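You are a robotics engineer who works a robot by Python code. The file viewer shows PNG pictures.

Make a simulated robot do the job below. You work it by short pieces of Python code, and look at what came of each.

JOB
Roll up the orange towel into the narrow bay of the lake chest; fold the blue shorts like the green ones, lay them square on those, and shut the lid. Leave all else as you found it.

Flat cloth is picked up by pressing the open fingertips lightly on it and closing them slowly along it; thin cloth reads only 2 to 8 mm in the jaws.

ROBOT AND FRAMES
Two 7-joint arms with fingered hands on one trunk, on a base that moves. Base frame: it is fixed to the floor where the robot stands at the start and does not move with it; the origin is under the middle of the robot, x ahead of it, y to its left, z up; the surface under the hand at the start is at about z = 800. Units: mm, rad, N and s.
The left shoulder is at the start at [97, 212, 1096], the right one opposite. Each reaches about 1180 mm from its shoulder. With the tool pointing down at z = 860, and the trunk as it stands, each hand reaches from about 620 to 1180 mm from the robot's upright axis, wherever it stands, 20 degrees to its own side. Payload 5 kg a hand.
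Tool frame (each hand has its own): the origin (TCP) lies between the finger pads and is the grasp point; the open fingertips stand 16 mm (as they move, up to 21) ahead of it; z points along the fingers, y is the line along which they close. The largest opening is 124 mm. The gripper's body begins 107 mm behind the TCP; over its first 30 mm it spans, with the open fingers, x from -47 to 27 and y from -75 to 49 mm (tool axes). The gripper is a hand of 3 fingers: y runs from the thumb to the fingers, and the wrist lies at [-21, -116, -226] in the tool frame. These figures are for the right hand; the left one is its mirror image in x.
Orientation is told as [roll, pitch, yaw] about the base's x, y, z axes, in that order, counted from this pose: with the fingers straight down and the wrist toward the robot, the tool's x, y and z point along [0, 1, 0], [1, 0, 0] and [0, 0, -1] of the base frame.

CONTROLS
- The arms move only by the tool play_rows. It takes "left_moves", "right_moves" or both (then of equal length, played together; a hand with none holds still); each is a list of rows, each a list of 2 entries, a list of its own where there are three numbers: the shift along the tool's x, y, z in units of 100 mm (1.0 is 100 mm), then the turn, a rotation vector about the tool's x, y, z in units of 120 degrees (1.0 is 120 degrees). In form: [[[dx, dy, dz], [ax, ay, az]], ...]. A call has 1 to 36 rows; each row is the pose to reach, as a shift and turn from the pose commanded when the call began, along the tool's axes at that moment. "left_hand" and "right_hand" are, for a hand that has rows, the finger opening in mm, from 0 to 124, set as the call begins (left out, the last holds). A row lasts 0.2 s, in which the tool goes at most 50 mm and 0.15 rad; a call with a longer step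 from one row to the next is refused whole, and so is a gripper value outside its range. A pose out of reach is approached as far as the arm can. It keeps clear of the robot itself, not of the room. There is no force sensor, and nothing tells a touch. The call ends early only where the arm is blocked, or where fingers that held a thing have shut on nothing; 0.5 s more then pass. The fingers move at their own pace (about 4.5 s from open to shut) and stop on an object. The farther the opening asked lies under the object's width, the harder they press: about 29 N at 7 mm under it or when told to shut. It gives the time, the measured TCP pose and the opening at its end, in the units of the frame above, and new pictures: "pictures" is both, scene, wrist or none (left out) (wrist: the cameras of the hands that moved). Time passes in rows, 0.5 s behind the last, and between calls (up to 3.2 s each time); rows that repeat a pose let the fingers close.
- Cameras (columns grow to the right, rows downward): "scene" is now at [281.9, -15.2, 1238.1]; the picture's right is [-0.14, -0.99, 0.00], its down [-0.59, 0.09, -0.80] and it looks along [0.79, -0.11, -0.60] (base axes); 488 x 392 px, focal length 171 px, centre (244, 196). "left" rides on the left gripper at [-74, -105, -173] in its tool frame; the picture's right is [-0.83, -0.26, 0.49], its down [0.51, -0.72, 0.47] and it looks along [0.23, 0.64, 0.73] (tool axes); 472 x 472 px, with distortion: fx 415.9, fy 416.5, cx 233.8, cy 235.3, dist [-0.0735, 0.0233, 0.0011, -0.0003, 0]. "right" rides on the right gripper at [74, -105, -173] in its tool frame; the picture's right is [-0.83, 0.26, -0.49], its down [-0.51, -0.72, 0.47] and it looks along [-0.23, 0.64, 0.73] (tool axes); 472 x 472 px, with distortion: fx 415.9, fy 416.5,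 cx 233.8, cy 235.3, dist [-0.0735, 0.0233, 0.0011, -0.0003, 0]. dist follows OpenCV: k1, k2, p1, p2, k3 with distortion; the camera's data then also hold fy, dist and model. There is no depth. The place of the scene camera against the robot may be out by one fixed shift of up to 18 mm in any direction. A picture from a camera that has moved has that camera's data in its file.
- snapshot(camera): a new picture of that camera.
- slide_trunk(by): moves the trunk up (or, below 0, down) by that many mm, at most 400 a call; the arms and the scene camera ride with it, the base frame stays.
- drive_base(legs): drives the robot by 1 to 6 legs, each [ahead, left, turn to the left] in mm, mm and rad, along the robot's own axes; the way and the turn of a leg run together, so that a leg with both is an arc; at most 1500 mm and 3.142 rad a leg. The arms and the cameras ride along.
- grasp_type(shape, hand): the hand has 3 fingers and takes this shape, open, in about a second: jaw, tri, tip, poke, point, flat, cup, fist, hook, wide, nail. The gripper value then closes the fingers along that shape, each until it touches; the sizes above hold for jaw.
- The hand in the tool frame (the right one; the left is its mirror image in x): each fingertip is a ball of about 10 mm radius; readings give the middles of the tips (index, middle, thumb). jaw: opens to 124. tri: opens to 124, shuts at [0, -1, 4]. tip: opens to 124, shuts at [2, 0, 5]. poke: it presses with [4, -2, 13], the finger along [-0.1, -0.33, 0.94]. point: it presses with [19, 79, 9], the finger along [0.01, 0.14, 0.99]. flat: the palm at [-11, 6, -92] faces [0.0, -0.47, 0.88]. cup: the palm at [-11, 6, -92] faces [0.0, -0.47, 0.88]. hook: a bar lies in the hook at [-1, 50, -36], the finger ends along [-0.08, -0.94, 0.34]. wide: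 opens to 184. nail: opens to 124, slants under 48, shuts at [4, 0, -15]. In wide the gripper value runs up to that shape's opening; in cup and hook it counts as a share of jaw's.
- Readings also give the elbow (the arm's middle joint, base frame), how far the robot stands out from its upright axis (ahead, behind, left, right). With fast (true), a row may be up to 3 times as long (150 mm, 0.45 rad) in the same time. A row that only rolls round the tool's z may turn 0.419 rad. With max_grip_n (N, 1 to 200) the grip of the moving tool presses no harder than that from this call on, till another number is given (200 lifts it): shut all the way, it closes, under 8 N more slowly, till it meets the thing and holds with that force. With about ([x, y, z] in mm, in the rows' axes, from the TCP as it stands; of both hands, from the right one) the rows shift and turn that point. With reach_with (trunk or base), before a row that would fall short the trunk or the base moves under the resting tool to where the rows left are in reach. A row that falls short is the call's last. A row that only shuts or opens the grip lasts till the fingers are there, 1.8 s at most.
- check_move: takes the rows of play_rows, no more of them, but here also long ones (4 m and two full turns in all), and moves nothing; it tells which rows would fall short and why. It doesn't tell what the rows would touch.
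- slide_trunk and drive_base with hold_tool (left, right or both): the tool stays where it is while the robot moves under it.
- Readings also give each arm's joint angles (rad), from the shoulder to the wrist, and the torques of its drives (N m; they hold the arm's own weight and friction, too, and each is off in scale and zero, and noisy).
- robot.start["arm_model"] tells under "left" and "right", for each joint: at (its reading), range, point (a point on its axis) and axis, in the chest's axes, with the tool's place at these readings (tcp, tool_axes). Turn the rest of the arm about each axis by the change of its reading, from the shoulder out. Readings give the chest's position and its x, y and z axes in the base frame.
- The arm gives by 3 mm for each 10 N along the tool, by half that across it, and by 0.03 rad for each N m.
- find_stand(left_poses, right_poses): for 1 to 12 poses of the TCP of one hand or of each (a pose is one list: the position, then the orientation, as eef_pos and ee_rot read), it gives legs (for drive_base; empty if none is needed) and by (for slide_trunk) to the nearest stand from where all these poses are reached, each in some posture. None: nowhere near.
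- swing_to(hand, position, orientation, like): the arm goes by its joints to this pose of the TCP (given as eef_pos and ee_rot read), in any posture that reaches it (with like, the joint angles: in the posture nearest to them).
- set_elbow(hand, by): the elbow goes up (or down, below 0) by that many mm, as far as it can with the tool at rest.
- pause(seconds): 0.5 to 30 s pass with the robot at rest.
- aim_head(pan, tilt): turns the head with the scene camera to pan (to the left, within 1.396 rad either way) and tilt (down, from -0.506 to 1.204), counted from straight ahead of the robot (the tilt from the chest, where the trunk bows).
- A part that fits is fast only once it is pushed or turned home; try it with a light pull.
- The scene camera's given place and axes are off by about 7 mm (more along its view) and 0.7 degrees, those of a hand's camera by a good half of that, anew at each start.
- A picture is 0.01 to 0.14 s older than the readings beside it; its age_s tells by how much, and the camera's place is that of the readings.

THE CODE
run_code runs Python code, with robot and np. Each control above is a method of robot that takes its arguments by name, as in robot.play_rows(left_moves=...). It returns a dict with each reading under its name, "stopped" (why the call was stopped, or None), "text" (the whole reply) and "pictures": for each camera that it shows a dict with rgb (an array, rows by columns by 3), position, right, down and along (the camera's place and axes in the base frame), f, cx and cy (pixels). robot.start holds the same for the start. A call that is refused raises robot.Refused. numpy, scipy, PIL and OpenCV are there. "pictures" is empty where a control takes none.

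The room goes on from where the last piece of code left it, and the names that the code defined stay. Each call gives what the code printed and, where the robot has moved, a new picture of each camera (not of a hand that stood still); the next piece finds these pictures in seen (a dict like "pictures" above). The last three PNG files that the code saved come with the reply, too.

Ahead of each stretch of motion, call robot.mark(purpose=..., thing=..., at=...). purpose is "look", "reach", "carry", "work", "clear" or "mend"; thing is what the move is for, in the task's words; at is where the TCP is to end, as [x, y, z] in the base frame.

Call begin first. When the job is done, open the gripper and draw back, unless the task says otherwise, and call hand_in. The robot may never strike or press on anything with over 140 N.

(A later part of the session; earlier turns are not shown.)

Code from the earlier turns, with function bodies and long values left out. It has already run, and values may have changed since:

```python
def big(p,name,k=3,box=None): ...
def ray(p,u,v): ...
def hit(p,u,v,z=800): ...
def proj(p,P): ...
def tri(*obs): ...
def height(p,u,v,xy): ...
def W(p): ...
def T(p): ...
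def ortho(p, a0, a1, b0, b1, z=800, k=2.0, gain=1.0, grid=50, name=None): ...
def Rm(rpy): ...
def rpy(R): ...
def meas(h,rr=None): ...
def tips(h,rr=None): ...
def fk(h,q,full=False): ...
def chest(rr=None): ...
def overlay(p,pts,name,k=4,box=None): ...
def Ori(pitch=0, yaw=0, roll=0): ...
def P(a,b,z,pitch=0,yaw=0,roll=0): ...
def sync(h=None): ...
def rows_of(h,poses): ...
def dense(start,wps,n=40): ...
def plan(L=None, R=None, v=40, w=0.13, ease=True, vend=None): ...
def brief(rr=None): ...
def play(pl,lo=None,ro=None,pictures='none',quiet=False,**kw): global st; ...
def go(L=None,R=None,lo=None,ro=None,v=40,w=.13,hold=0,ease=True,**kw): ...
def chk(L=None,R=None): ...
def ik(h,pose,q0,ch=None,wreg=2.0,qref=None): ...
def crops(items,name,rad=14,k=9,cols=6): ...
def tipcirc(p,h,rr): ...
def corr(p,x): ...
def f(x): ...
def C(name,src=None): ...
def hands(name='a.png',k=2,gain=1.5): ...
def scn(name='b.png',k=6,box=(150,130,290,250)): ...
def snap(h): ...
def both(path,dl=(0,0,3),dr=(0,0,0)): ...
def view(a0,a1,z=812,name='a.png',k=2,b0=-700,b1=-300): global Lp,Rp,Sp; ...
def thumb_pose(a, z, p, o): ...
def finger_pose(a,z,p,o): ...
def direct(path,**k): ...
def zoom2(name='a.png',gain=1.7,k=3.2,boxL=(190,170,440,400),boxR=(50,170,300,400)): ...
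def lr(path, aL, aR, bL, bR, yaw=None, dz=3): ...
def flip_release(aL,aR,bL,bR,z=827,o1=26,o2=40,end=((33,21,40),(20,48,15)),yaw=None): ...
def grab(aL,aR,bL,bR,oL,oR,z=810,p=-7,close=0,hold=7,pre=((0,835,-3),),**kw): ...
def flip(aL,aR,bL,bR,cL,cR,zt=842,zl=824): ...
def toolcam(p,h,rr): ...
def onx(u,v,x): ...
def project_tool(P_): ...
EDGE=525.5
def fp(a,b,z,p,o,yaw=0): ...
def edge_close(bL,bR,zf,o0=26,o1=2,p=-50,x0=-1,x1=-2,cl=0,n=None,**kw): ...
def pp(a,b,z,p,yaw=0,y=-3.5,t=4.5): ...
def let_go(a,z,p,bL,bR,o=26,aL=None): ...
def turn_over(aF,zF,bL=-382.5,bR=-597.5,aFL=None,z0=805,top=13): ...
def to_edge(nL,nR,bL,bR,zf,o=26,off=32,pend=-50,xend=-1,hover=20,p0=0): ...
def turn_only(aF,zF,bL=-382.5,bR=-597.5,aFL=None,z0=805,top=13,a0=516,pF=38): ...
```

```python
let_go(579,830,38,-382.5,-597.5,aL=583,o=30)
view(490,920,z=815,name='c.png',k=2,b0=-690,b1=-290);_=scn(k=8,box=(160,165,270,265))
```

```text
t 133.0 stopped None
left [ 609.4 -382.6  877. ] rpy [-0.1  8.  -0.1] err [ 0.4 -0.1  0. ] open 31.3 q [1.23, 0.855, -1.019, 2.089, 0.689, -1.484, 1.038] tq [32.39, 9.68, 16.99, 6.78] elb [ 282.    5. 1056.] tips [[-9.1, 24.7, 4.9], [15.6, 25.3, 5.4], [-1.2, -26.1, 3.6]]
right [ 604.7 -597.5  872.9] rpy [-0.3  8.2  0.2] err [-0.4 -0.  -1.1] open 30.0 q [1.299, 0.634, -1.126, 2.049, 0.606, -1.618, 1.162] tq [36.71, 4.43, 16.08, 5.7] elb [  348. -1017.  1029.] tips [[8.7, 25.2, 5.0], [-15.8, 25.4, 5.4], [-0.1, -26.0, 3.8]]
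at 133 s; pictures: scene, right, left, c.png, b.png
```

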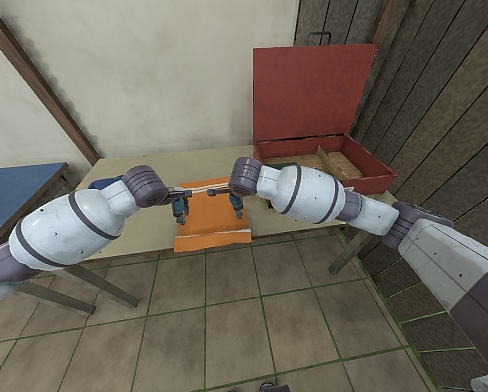

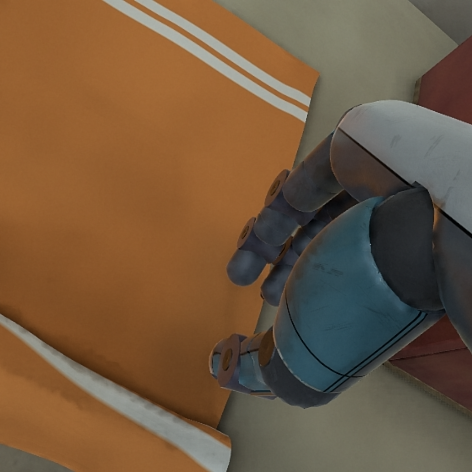

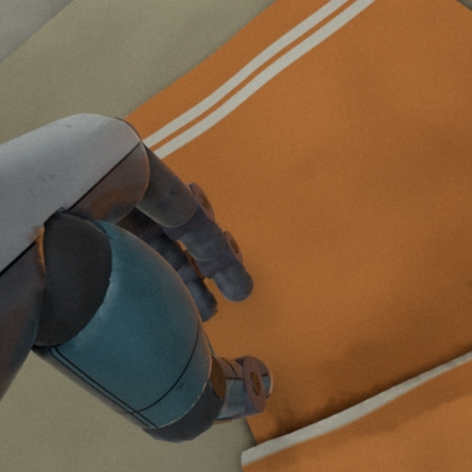

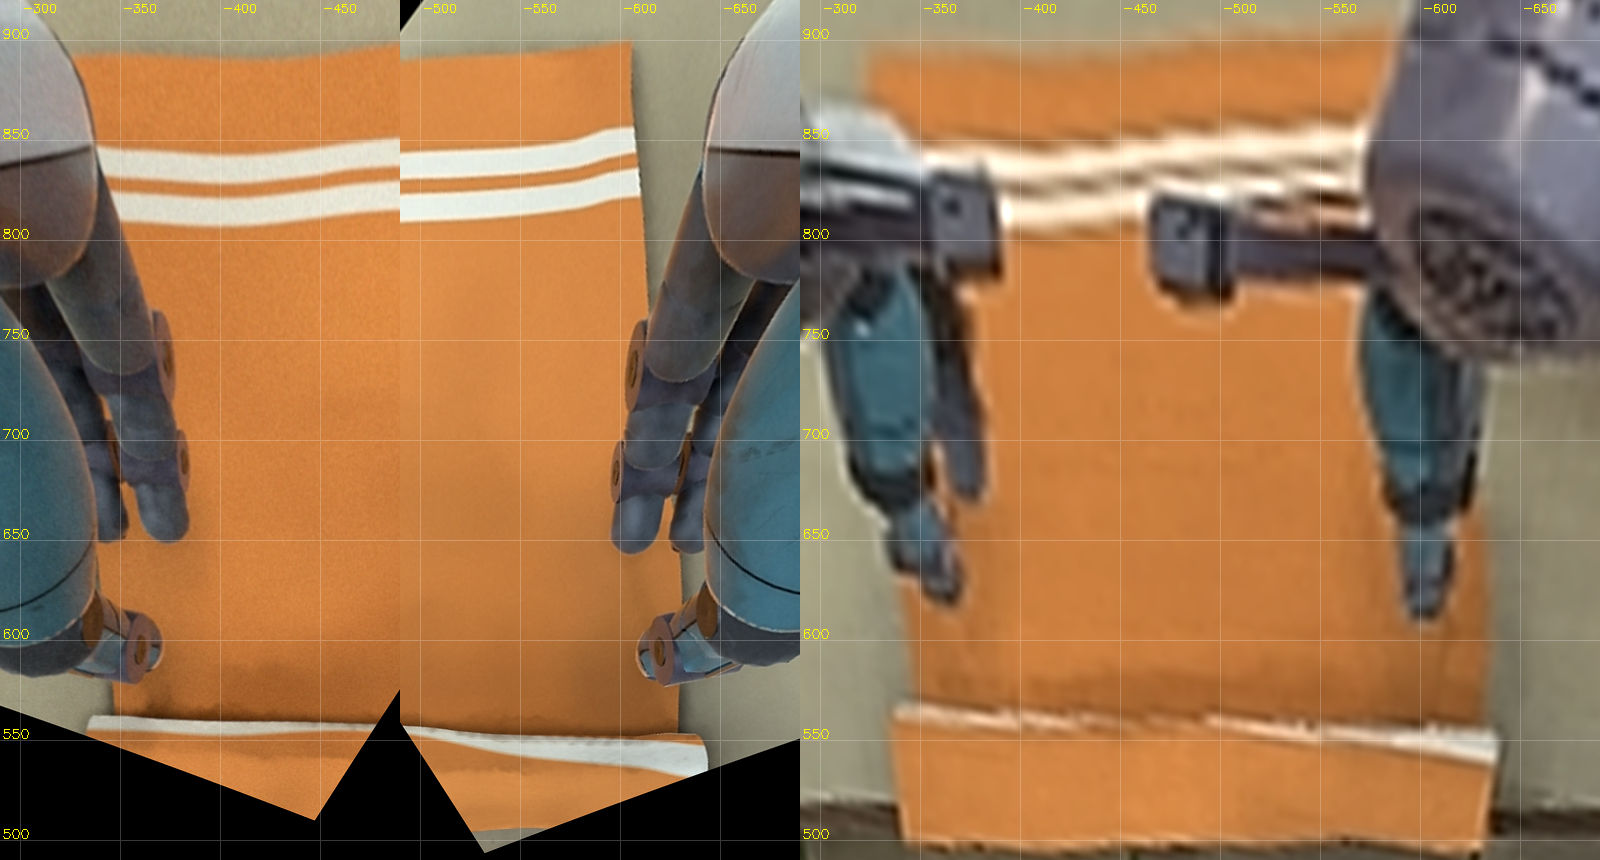

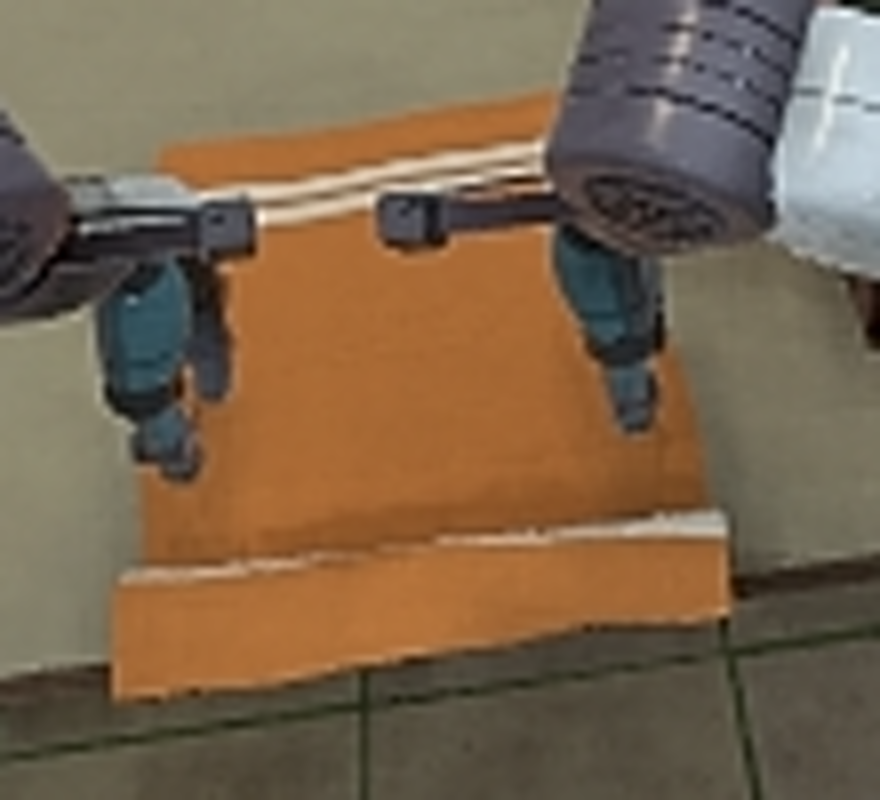

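```python
robot.mark(purpose='mend',thing='orange towel',at=list(fp(526,-597,815,-50,56)[0]))
pr=[(590,868,-10),(556,866,-26),(529,848,-46),(527,826,-50),(527,816,-50)]
go([fp(a,-383,z+3,p,56) for a,z,p in pr],[fp(a,-597,z,p,56) for a,z,p in pr],lo=56,ro=56,v=[18,18,18,14,7],w=.11)
zoom_pre=(snap('left'),snap('right'))
edge_close(-383,-597,815.5,o0=56,o1=5,x0=1.5,x1=-1,n=10)
view(470,700,z=804,name='c.png',k=2,b0=-690,b1=-290);zoom2(gain=1.6,boxL=(170,200,420,430),boxR=(60,200,310,430))
```

```text
t 137.0 stopped None
left [ 499.  -383.5  793.7] rpy [  0.1 -49.8  -0.2] err [-0.  -0.5  0.2] open 56.7 q [0.641, 0.958, -1.253, 2.204, -1.103, -1.241, 1.789] tq [13.76, 16.44, 8.58, 12.72] elb [102.  35. 980.] tips [[-7.8, 37.9, 4.4], [16.2, 38.4, 5.1], [0.6, -39.7, 2.7]]
right [ 497.5 -597.   791.6] rpy [ -0.3 -50.    0.5] err [-1.6  0.   1.1] open 54.8 q [0.913, 0.728, -1.58, 2.152, -1.035, -1.499, 1.696] tq [19.32, 9.4, 8.35, 10.45] elb [  206. -1051.   937.] tips [[9.1, 38.3, 5.6], [-15.5, 38.2, 5.8], [0.0, -38.8, 4.0]]
t 139.9 stopped None
left [ 513.1 -383.4  814.1] rpy [  0.1 -49.9  -0.3] err [ 0.2 -0.4  1.6] open 0.0 q [0.661, 0.963, -1.227, 2.231, -1.052, -1.229, 1.752] tq [13.53, 17.48, 7.56, 10.51] elb [109.  37. 985.] tips [[-12.5, 4.1, 5.1], [15.6, 6.9, 4.9], [-0.3, -13.1, 4.2]]
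right [ 511.4 -597.5  810.2] rpy [ -0.3 -49.9   0.5] err [-1.6 -0.5  0.7] open 6.5 q [0.942, 0.731, -1.562, 2.175, -0.993, -1.494, 1.672] tq [19.1, 8.85, 9.14, 9.92] elb [  217. -1052.   945.] tips [[7.6, 10.1, 3.9], [-15.9, 11.2, 5.2], [0.9, -13.0, 2.6]]
at 140 s; pictures: scene, right, left, c.png, a.png
```

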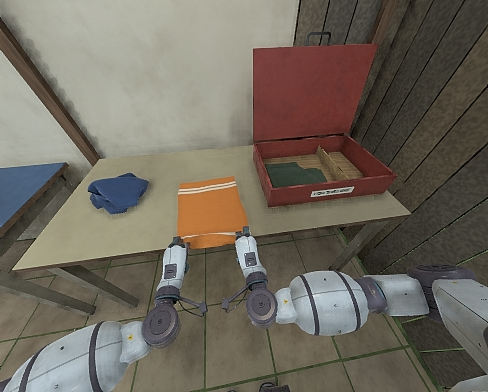

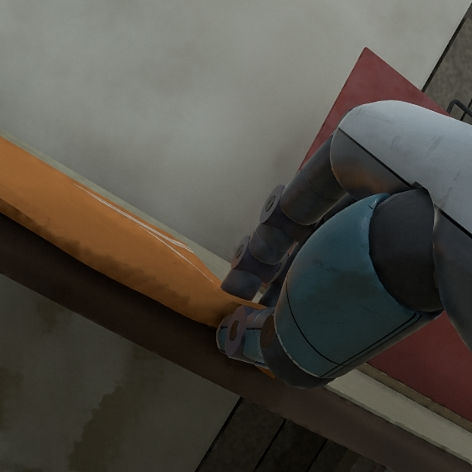

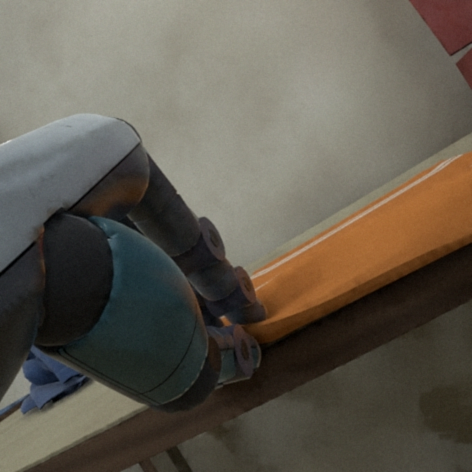

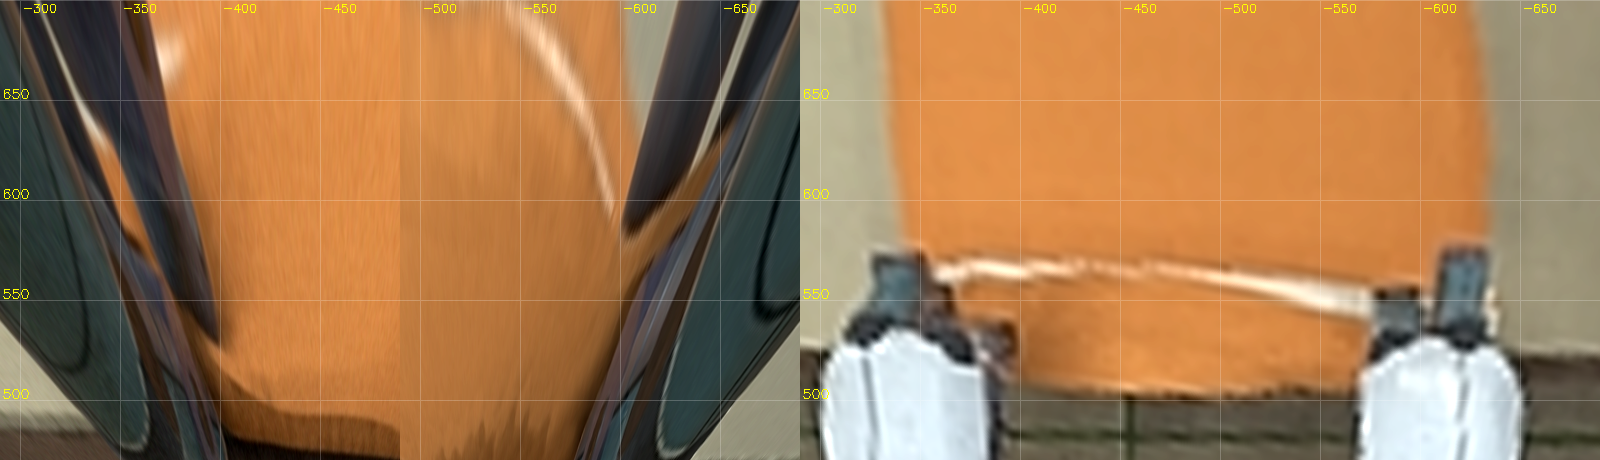

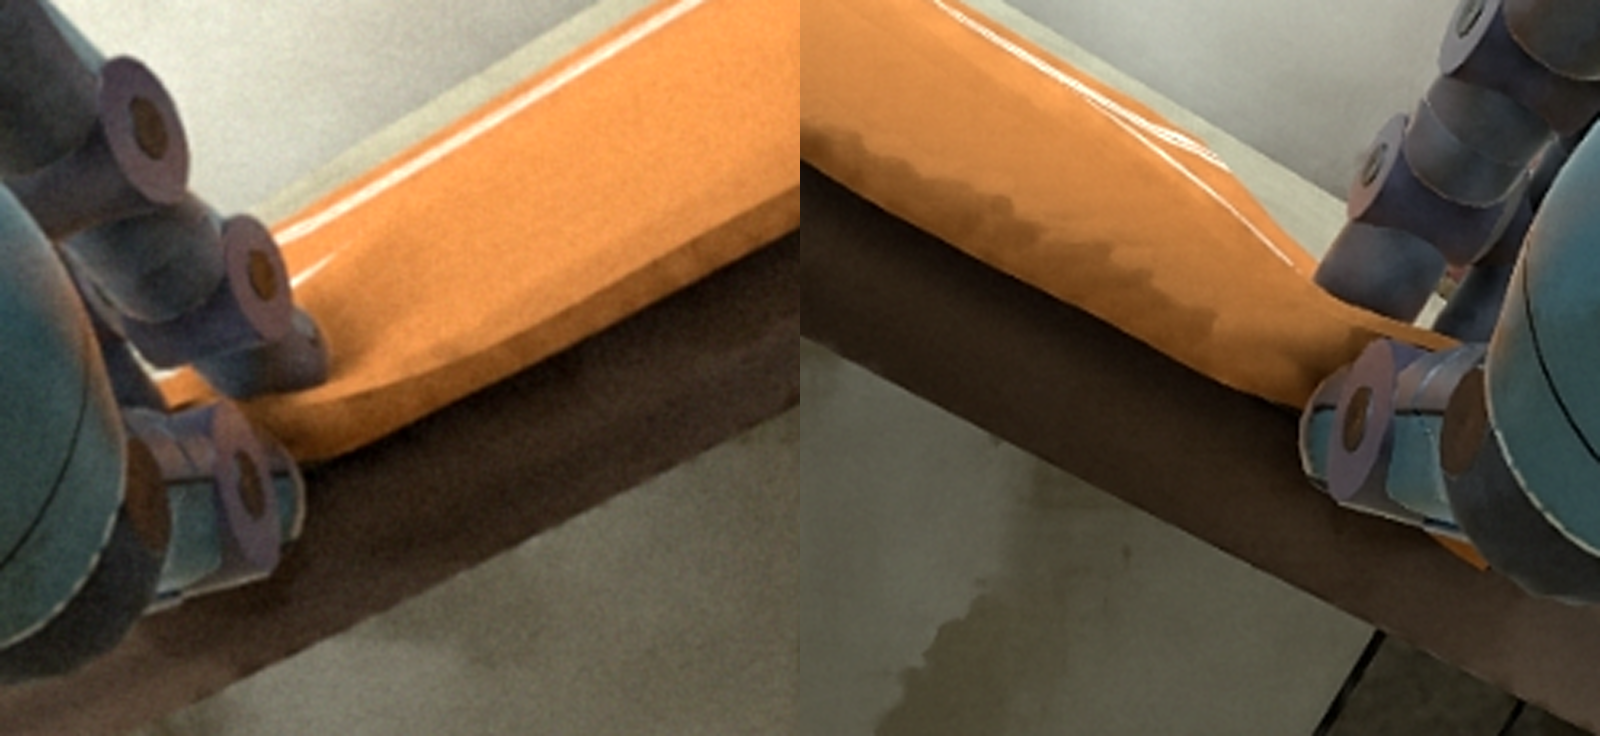

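```python
turn_only(594,828,aFL=606,z0=808,top=20,pF=42)
view(490,690,z=818,name='c.png',k=2,b0=-690,b1=-290);_=scn(k=8,box=(160,165,270,265))
```

```text
t 143.4 stopped None
left [ 612.4 -381.9  832. ] rpy [-0.2 41.9 -0.2] err [ 0.8  0.6 -0. ] open 0.0 q [1.335, 0.668, -1.047, 1.639, 1.141, -1.73, 0.815] tq [38.42, 7.43, 16.78, 6.32] elb [ 350.  -64. 1049.] tips [[-8.7, 5.7, 5.1], [15.9, 4.7, 4.3], [2.1, -11.3, 2.9]]
right [ 598.6 -597.1  828.4] rpy [-0.1 42.2  0.2] err [-1.   0.4 -0.6] open 0.8 q [1.344, 0.496, -1.086, 1.63, 1.091, -1.775, 0.963] tq [41.8, 3.14, 15.73, 6.37] elb [ 385. -959. 1026.] tips [[5.2, 6.8, 3.2], [-15.6, 6.0, 3.4], [-0.3, -15.3, 4.5]]
at 144 s; pictures: scene, right, left, c.png, b.png
```

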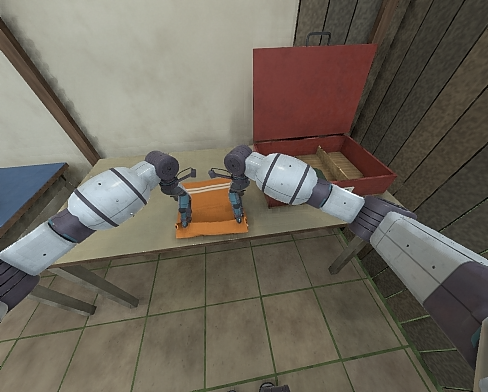

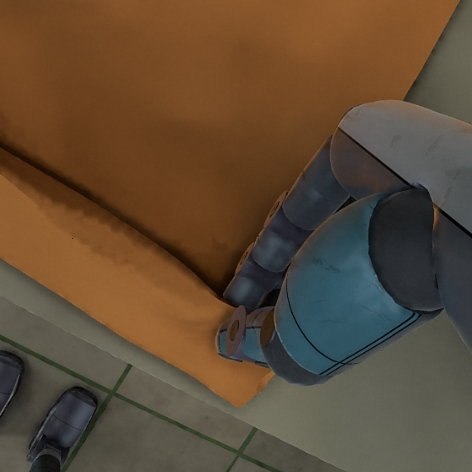

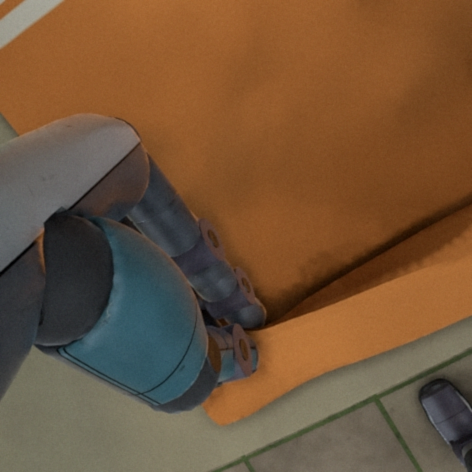

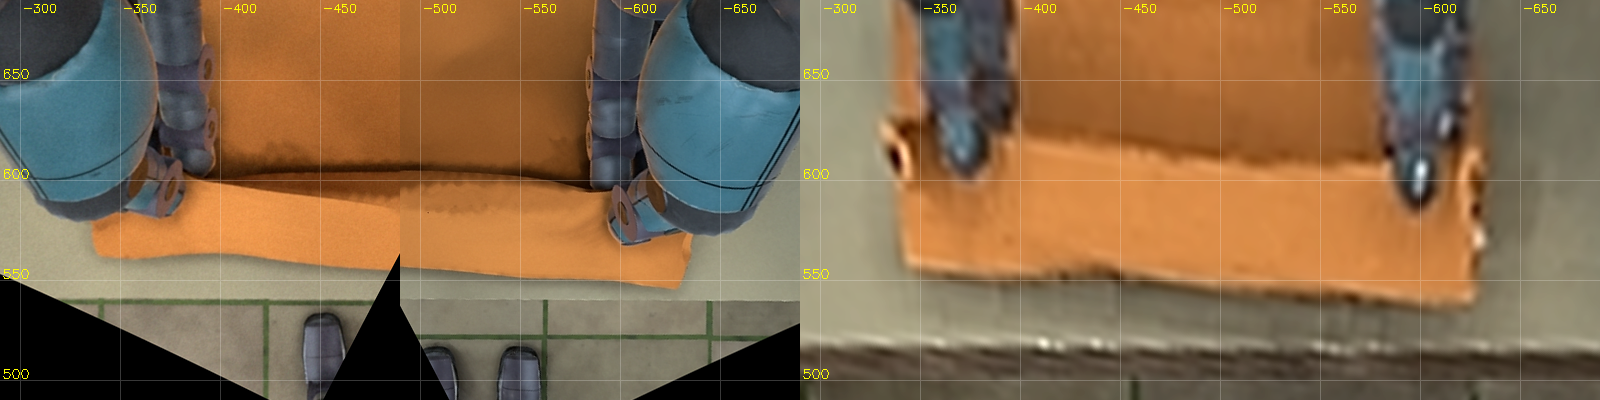

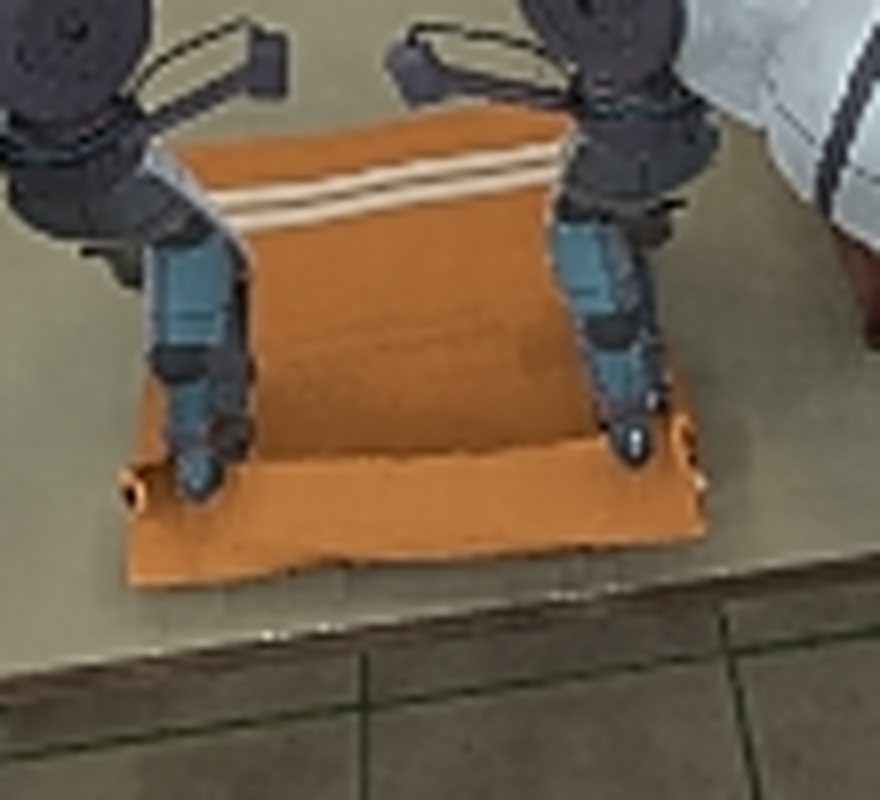

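```python
go([pp(613,-382.5,829,44)],[pp(604,-597.5,826,44)],v=8,quiet=True)
let_go(604,827,44,-382.5,-597.5,aL=613,o=30)
view(490,690,z=818,name='c.png',k=2,b0=-690,b1=-290);_=scn(k=8,box=(160,165,270,265))
```

```text
t 147.3 stopped None
left [ 639.4 -382.2  873.4] rpy [-0.1 14.2 -0.2] err [-0.1  0.3 -0.1] open 29.7 q [1.299, 0.798, -1.031, 1.946, 0.813, -1.508, 0.958] tq [34.55, 8.73, 17.7, 6.42] elb [ 311.  -15. 1061.] tips [[-7.3, 24.6, 5.3], [16.3, 23.7, 4.7], [-0.2, -25.6, 3.9]]
right [ 628.8 -597.1  870.2] rpy [-0.  14.3  0.2] err [-1.7  0.4 -0.3] open 31.1 q [1.347, 0.6, -1.119, 1.925, 0.735, -1.613, 1.103] tq [38.53, 4.28, 16.96, 5.92] elb [  367. -1003.  1039.] tips [[8.9, 25.9, 5.4], [-16.0, 25.0, 5.5], [0.4, -26.2, 4.0]]
at 147 s; pictures: scene, right, left, c.png, b.png
```

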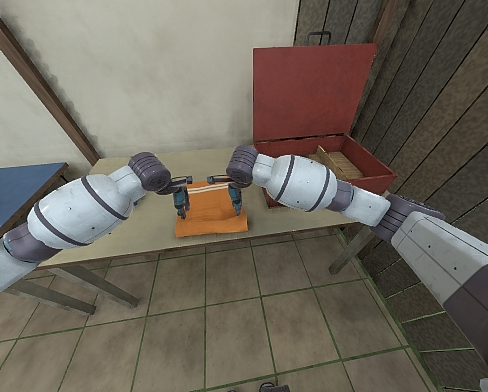

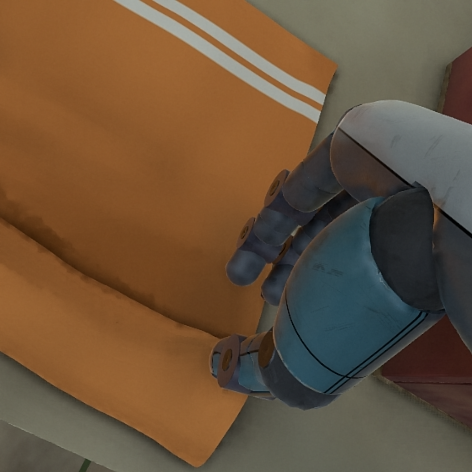

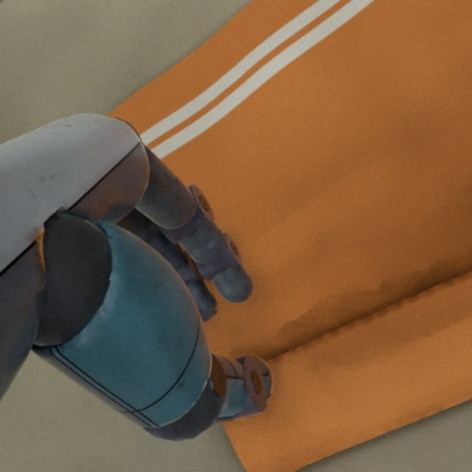

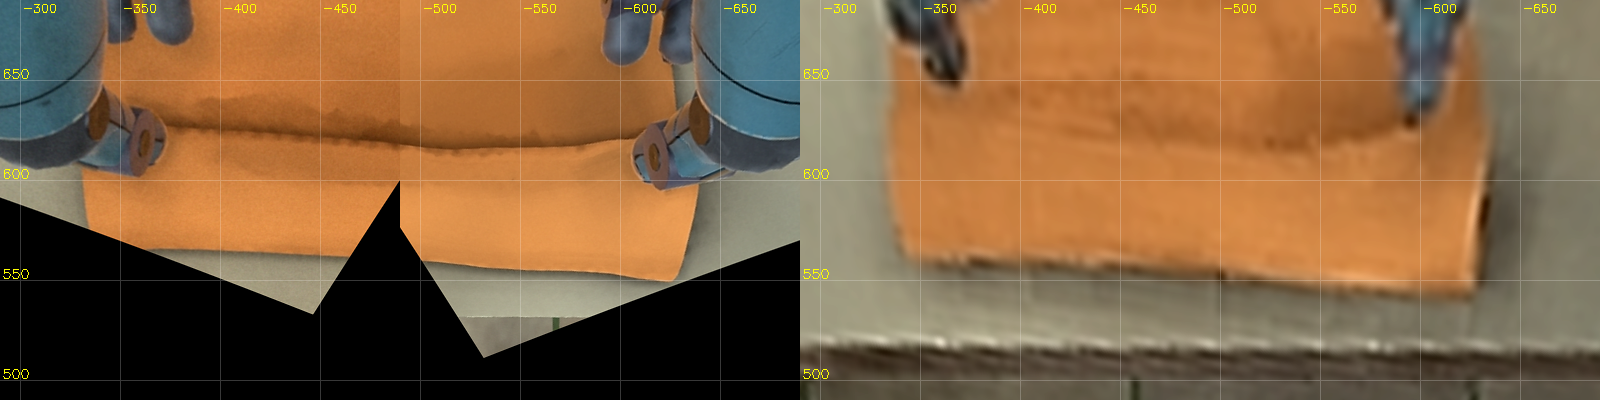

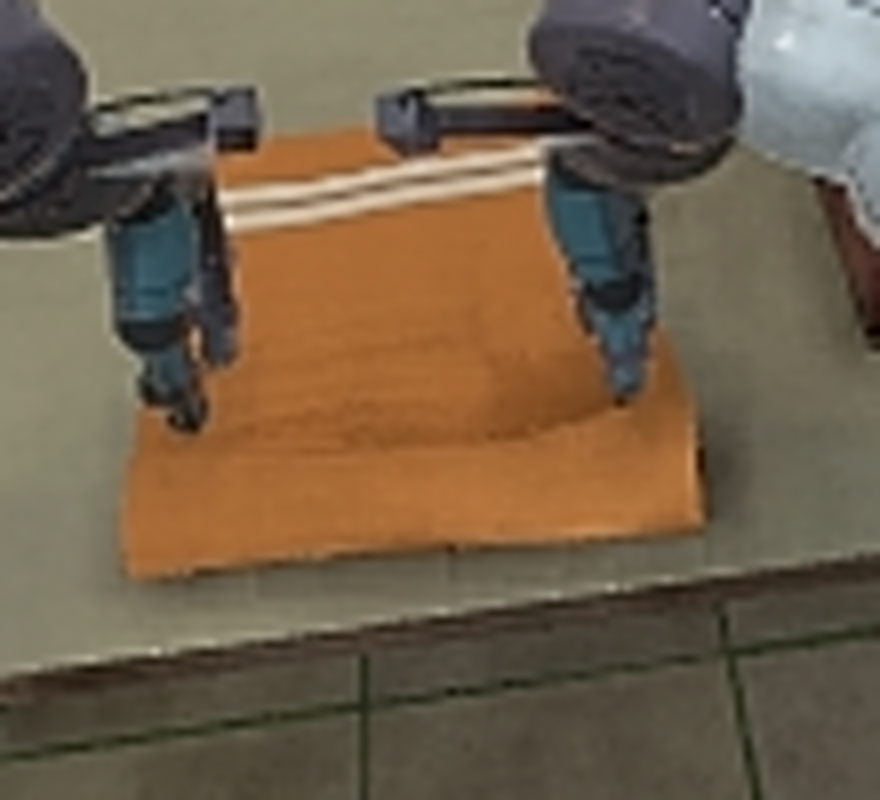

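```python
to_edge(565,553,-381,-594,817,off=41,o=36,hover=26)
edge_close(-381,-594,817.3,o0=36,o1=6)
view(470,700,z=804,name='c.png',k=2,b0=-690,b1=-290);zoom2(gain=1.6,boxL=(170,200,420,430),boxR=(60,200,310,430))
```

```text
t 151.3 stopped None
left [ 502.7 -381.1  803.4] rpy [  0.2 -49.8  -0.3] err [-0.3 -0.1  1.3] open 35.9 q [0.63, 0.963, -1.227, 2.22, -1.087, -1.23, 1.77] tq [14.08, 16.19, 8.18, 12.45] elb [101.  37. 982.] tips [[-7.7, 27.1, 4.9], [16.3, 27.0, 5.0], [0.0, -28.8, 4.1]]
right [ 502.  -594.2  798.5] rpy [ -0.1 -50.    0.1] err [-1.  -0.2 -0.6] open 36.7 q [0.92, 0.721, -1.573, 2.157, -1.023, -1.503, 1.684] tq [20.86, 8.6, 9.63, 11.28] elb [  210. -1048.   938.] tips [[8.6, 28.0, 5.0], [-14.8, 28.0, 4.7], [-0.3, -28.6, 3.9]]
t 153.6 stopped None
left [ 511.  -380.8  815.1] rpy [  0.2 -49.8  -0.3] err [-0.7  0.2  1.2] open 7.0 q [0.642, 0.965, -1.21, 2.236, -1.054, -1.223, 1.747] tq [13.71, 16.92, 8.43, 11.73] elb [104.  38. 985.] tips [[-12.1, 11.7, 5.2], [15.6, 12.4, 4.3], [-0.8, -14.5, 2.9]]
right [ 510.5 -594.   810.5] rpy [ -0.1 -50.    0.1] err [-1.1 -0.  -0.4] open 0.0 q [0.93, 0.723, -1.553, 2.171, -1.0, -1.496, 1.665] tq [20.41, 7.23, 9.92, 11.74] elb [  214. -1050.   941.] tips [[8.5, 3.2, 5.2], [-15.9, 1.8, 4.6], [-1.2, -7.1, 3.9]]
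at 154 s; pictures: scene, right, left, c.png, a.png
```

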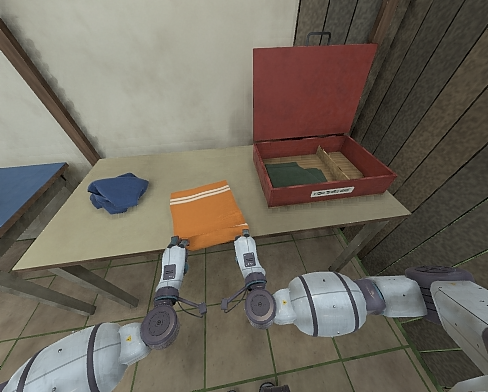

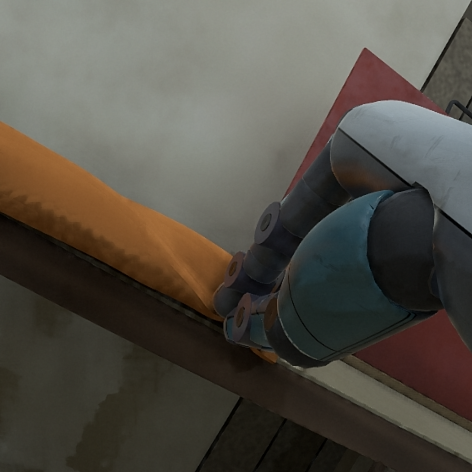

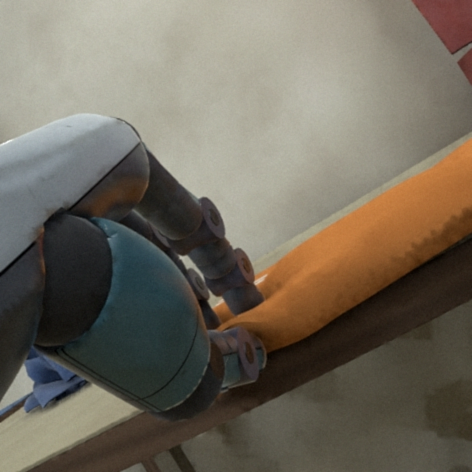

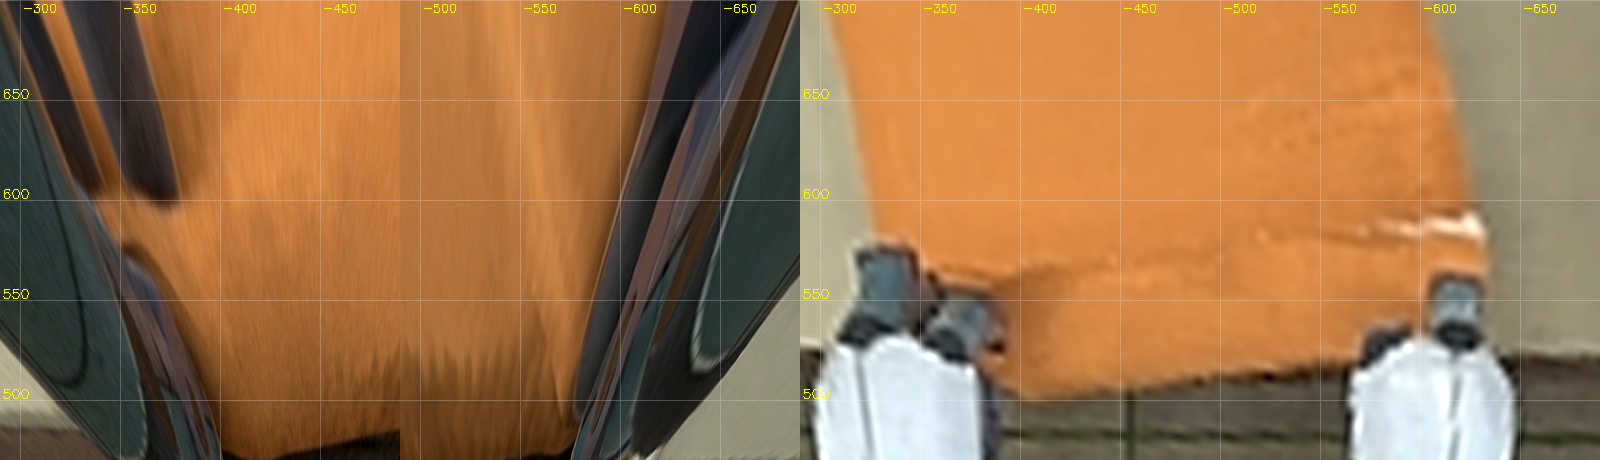

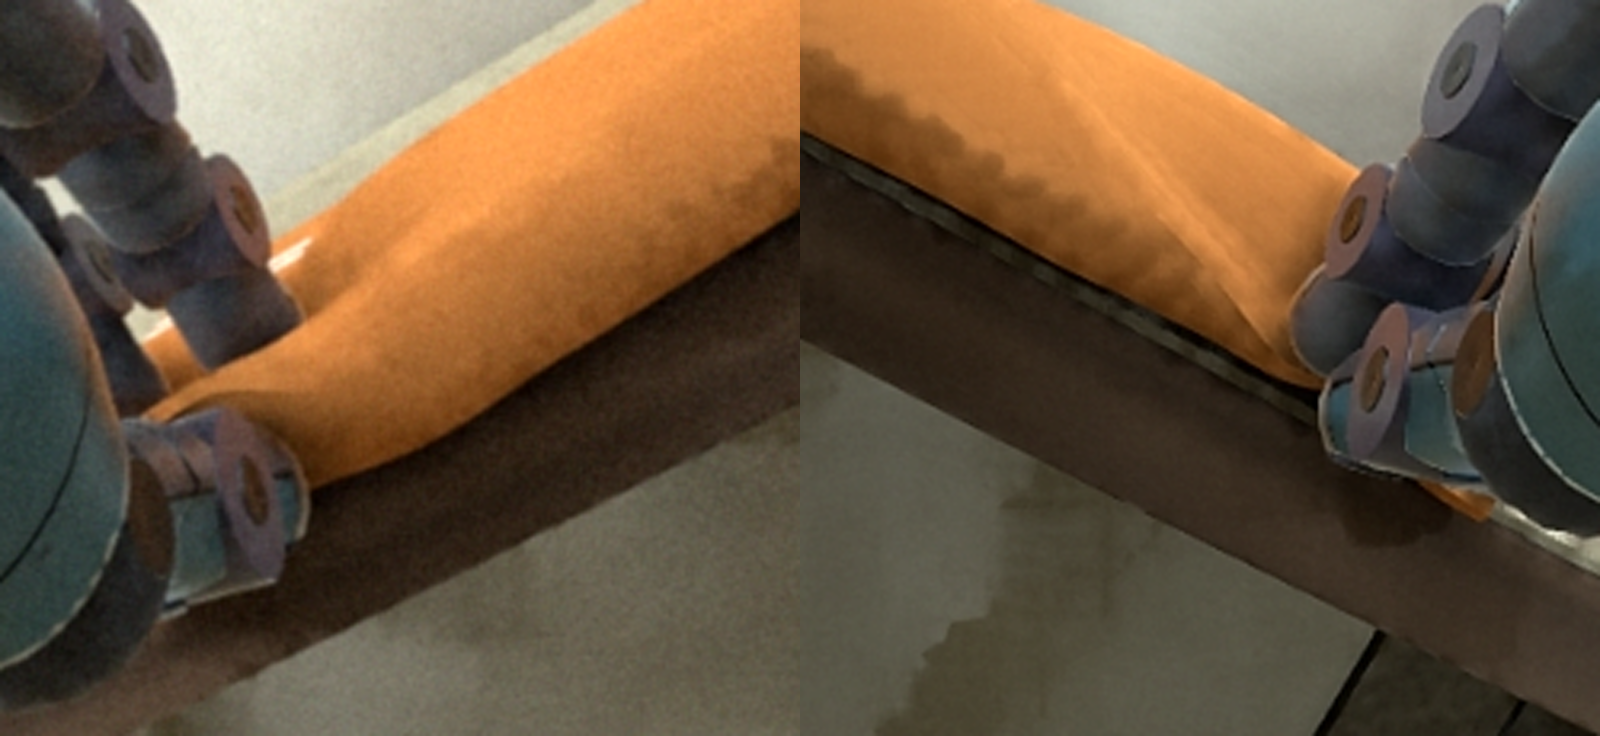

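```python
robot.mark(purpose='mend',thing='orange towel',at=list(fp(524.5,-594,814,-50,36)[0]))
go(R=[fp(531,-594,833,-48,36),fp(540,-593,848,-38,36),fp(555,-591,848,-28,36),fp(555,-591,826,-28,36),fp(555,-591,812.5,-28,36)],ro=36,v=[4,9,12,12,7],w=.1)
print(T(tips('right')[0]))
view(470,700,z=812,name='c.png',k=2,b0=-690,b1=-290)
```

```text
t 156.6 stopped None
left [ 510.8 -380.7  815.1] rpy [  0.2 -49.8  -0.3] err [-0.9  0.3  1.2] open 6.2 q [0.644, 0.967, -1.21, 2.238, -1.054, -1.223, 1.745] tq [14.46, 17.05, 8.82, 12.08] elb [104.  38. 984.] tips [[-12.1, 11.7, 5.2], [16.2, 10.6, 3.2], [-0.8, -14.5, 2.9]]
right [ 527.3 -591.2  805.7] rpy [ -0.2 -28.2   0.2] err [-1.1 -0.2  1.7] open 36.2 q [1.026, 0.724, -1.431, 2.255, -0.44, -1.485, 1.492] tq [21.42, 7.56, 9.67, 8.61] elb [  249. -1049.   963.] tips [[8.3, 27.7, 4.6], [-15.7, 28.8, 4.7], [0.0, -28.1, 3.8]]
[ 553.88 -582.78  814.73]
at 157 s; pictures: scene, right, c.png
```

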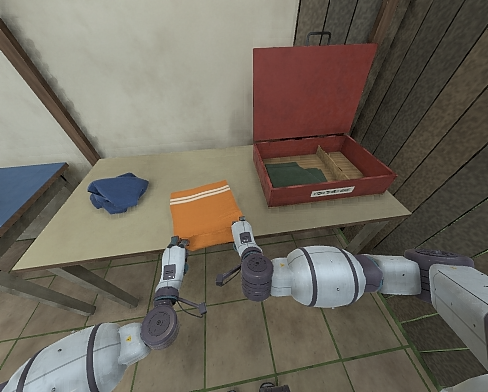

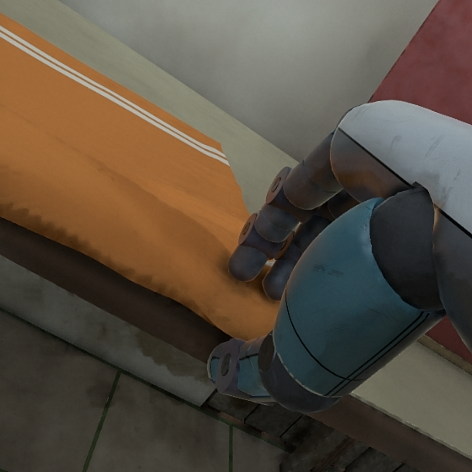

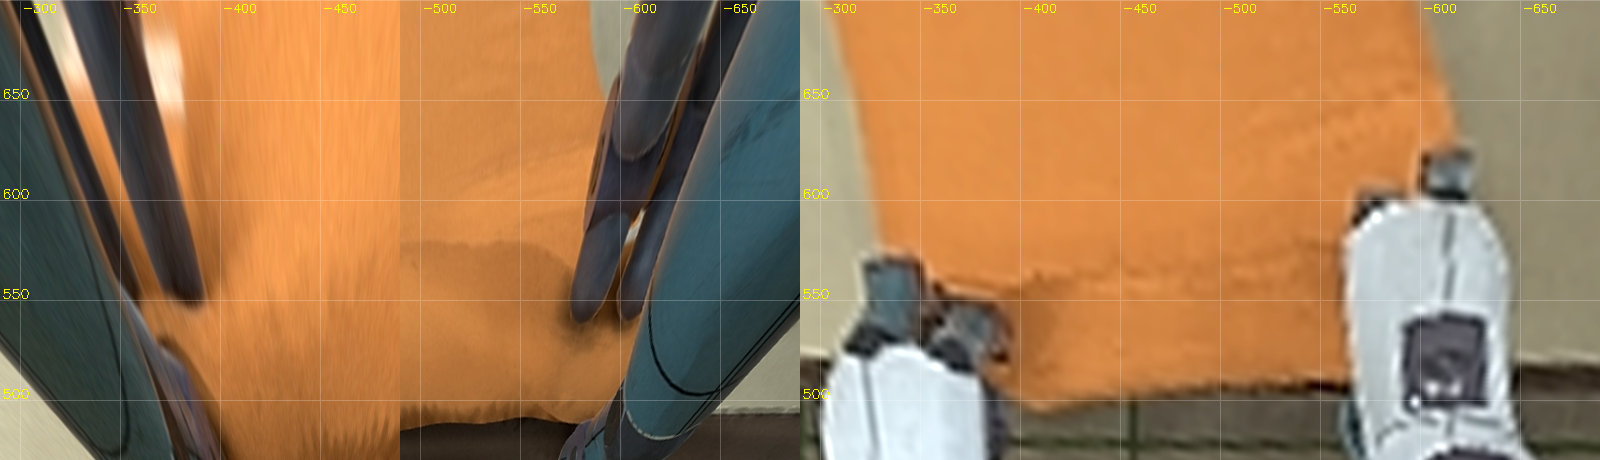

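```python
go(R=[fp(542,-593,812.8,-37,36),fp(528,-595,813,-50,36)],v=9,w=.09,quiet=True)
os_=[36+(7-36)*min(1,i/6) for i in range(1,9)]
play(dict(right=[fp(527.5,-595,814,-50,o) for o in os_]),ro=0)
view(470,900,z=804,name='c.png',k=2,b0=-690,b1=-290);zoom2(gain=1.6,boxL=(170,200,420,430),boxR=(60,200,310,430))
```

```text
t 160.4 stopped None
left [ 510.9 -380.7  815.3] rpy [  0.3 -49.8  -0.3] err [-0.8  0.3  1.4] open 6.2 q [0.658, 0.97, -1.223, 2.239, -1.051, -1.23, 1.749] tq [14.31, 16.45, 8.79, 11.24] elb [107.  40. 986.] tips [[-12.1, 11.7, 5.2], [16.2, 10.6, 3.2], [-0.8, -14.5, 2.9]]
right [ 514.  -594.5  809. ] rpy [ -0.2 -50.2   0.6] err [-1.3  0.5  1.7] open 3.8 q [0.927, 0.728, -1.541, 2.166, -1.002, -1.475, 1.669] tq [17.74, 9.61, 8.03, 8.79] elb [  213. -1051.   940.] tips [[3.9, 9.6, 4.0], [-16.1, 10.3, 5.0], [-2.1, -10.8, 1.6]]
at 160 s; pictures: scene, right, c.png, a.png
```

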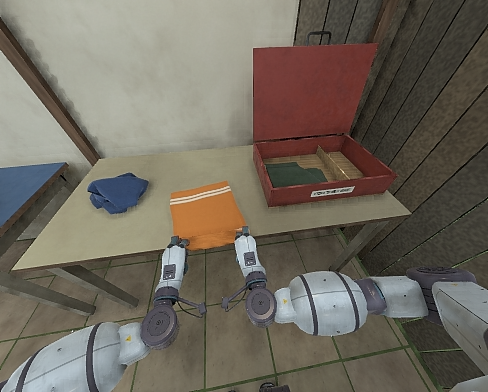

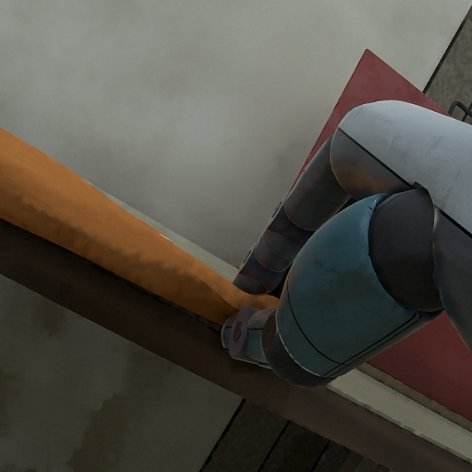

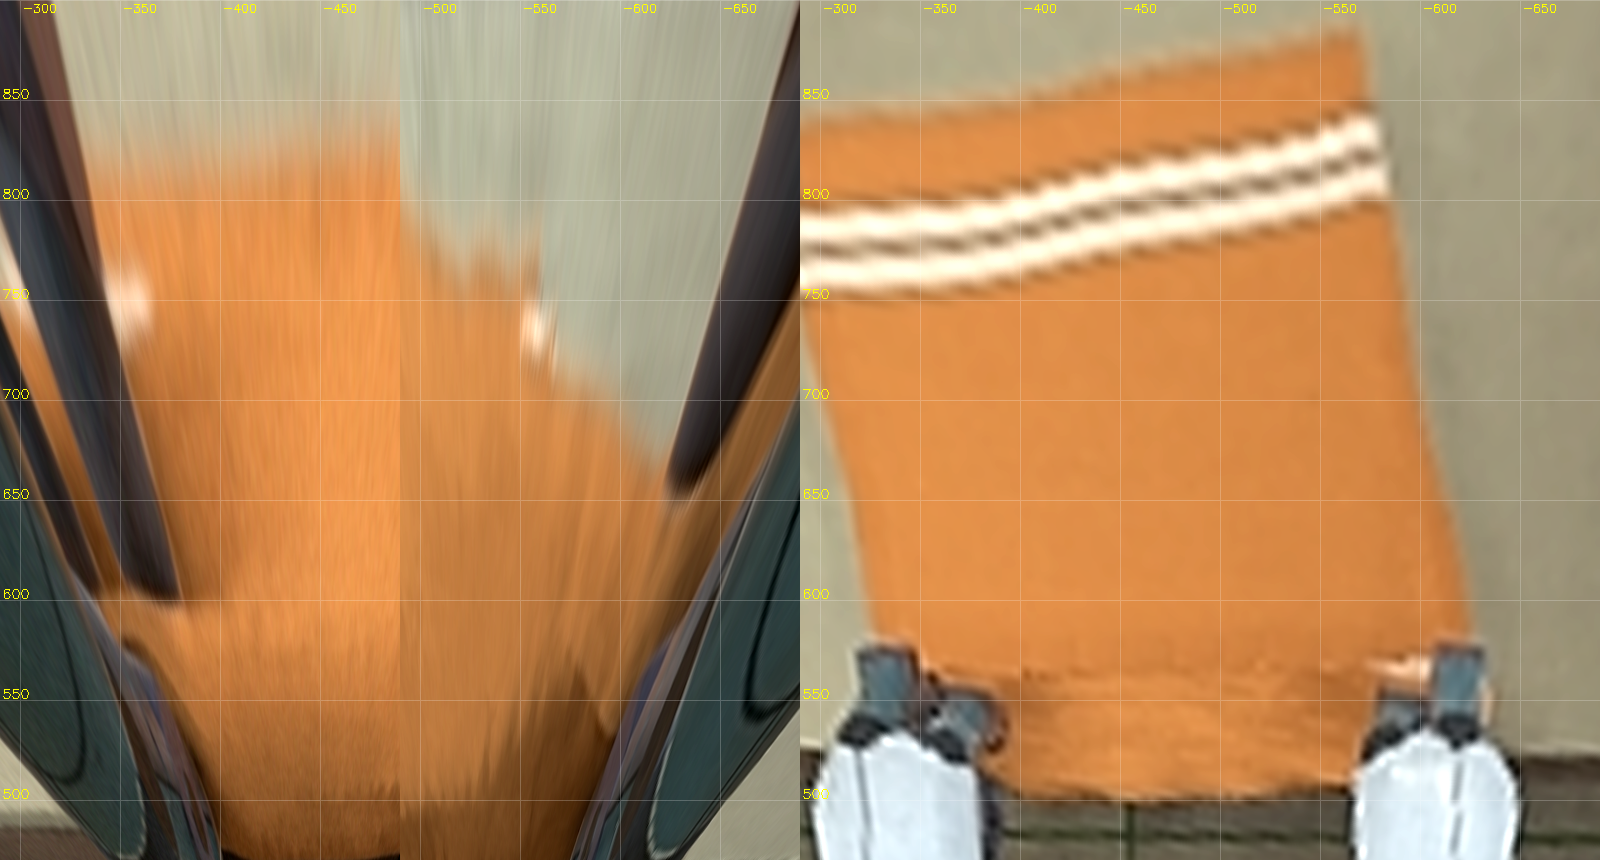

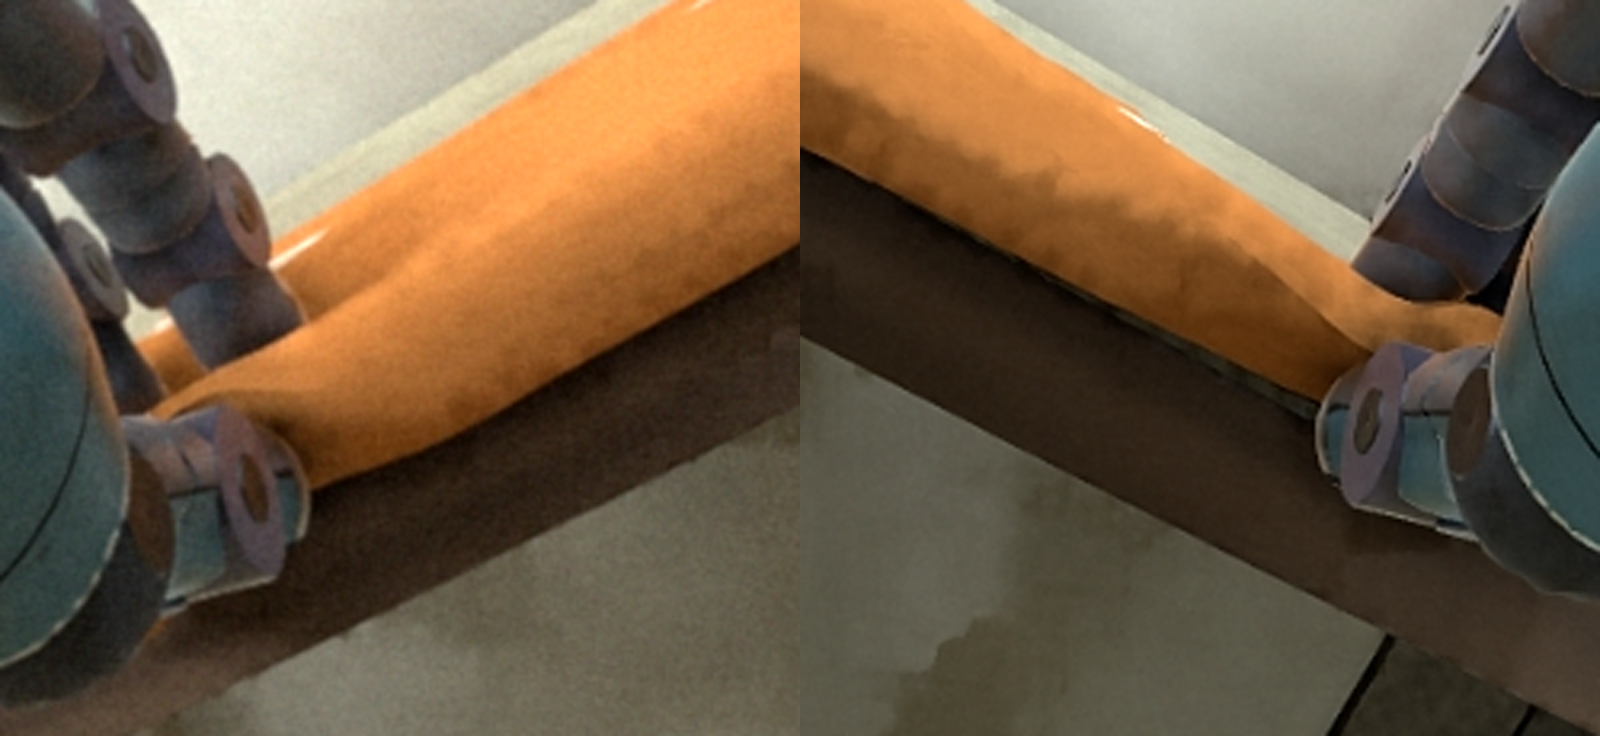

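```python
def turn2(aL,aR,zF,b0,b1,z0=810,top=22,a0=516,pF=44,yaw=0):
    def pth(aF,ba,bb,dz):
        d=aF-a0
        pr=[(0.01,z0+12,-43),(.13,zF+6,-26),(.37,zF+top-1,-6),(.63,zF+top,12),(.85,zF+11,pF-14),(1,zF,pF)]
        return [pp(a0+f*d,ba+f*(bb-ba),z+dz,p,yaw*f) for f,z,p in pr]
    robot.mark(purpose='work',thing='orange towel',at=list(pp(aR,b1[1],zF,pF)[0]))
    go(pth(aL,b0[0],b1[0],3),pth(aR,b0[1],b1[1],0),v=16,w=.135)
turn2(614,628,828,(-381,-595),(-369,-582))
view(490,690,z=820,name='c.png',k=2,b0=-680,b1=-280);_=scn(k=8,box=(160,165,270,265))
```

```text
t 164.3 stopped None
left [ 619.7 -368.7  830.8] rpy [ 0.1 44.   0.1] err [ 0.1  0.3 -1. ] open 0.0 q [1.346, 0.663, -1.038, 1.587, 1.161, -1.752, 0.775] tq [39.47, 6.27, 16.46, 6.6] elb [ 353.  -65. 1050.] tips [[-12.0, 5.6, 3.3], [16.0, 6.9, 4.2], [2.5, -14.0, 2.7]]
right [ 632.6 -581.6  827.6] rpy [ 0.2 44.   0.2] err [-1.   0.4 -1.2] open 0.0 q [1.367, 0.414, -1.058, 1.485, 1.08, -1.796, 0.895] tq [44.13, 1.9, 15.7, 7.51] elb [ 403. -922. 1025.] tips [[12.5, 7.6, 5.2], [-15.7, 4.3, 1.5], [2.7, -11.7, 3.3]]
at 164 s; pictures: scene, right, left, c.png, b.png
```

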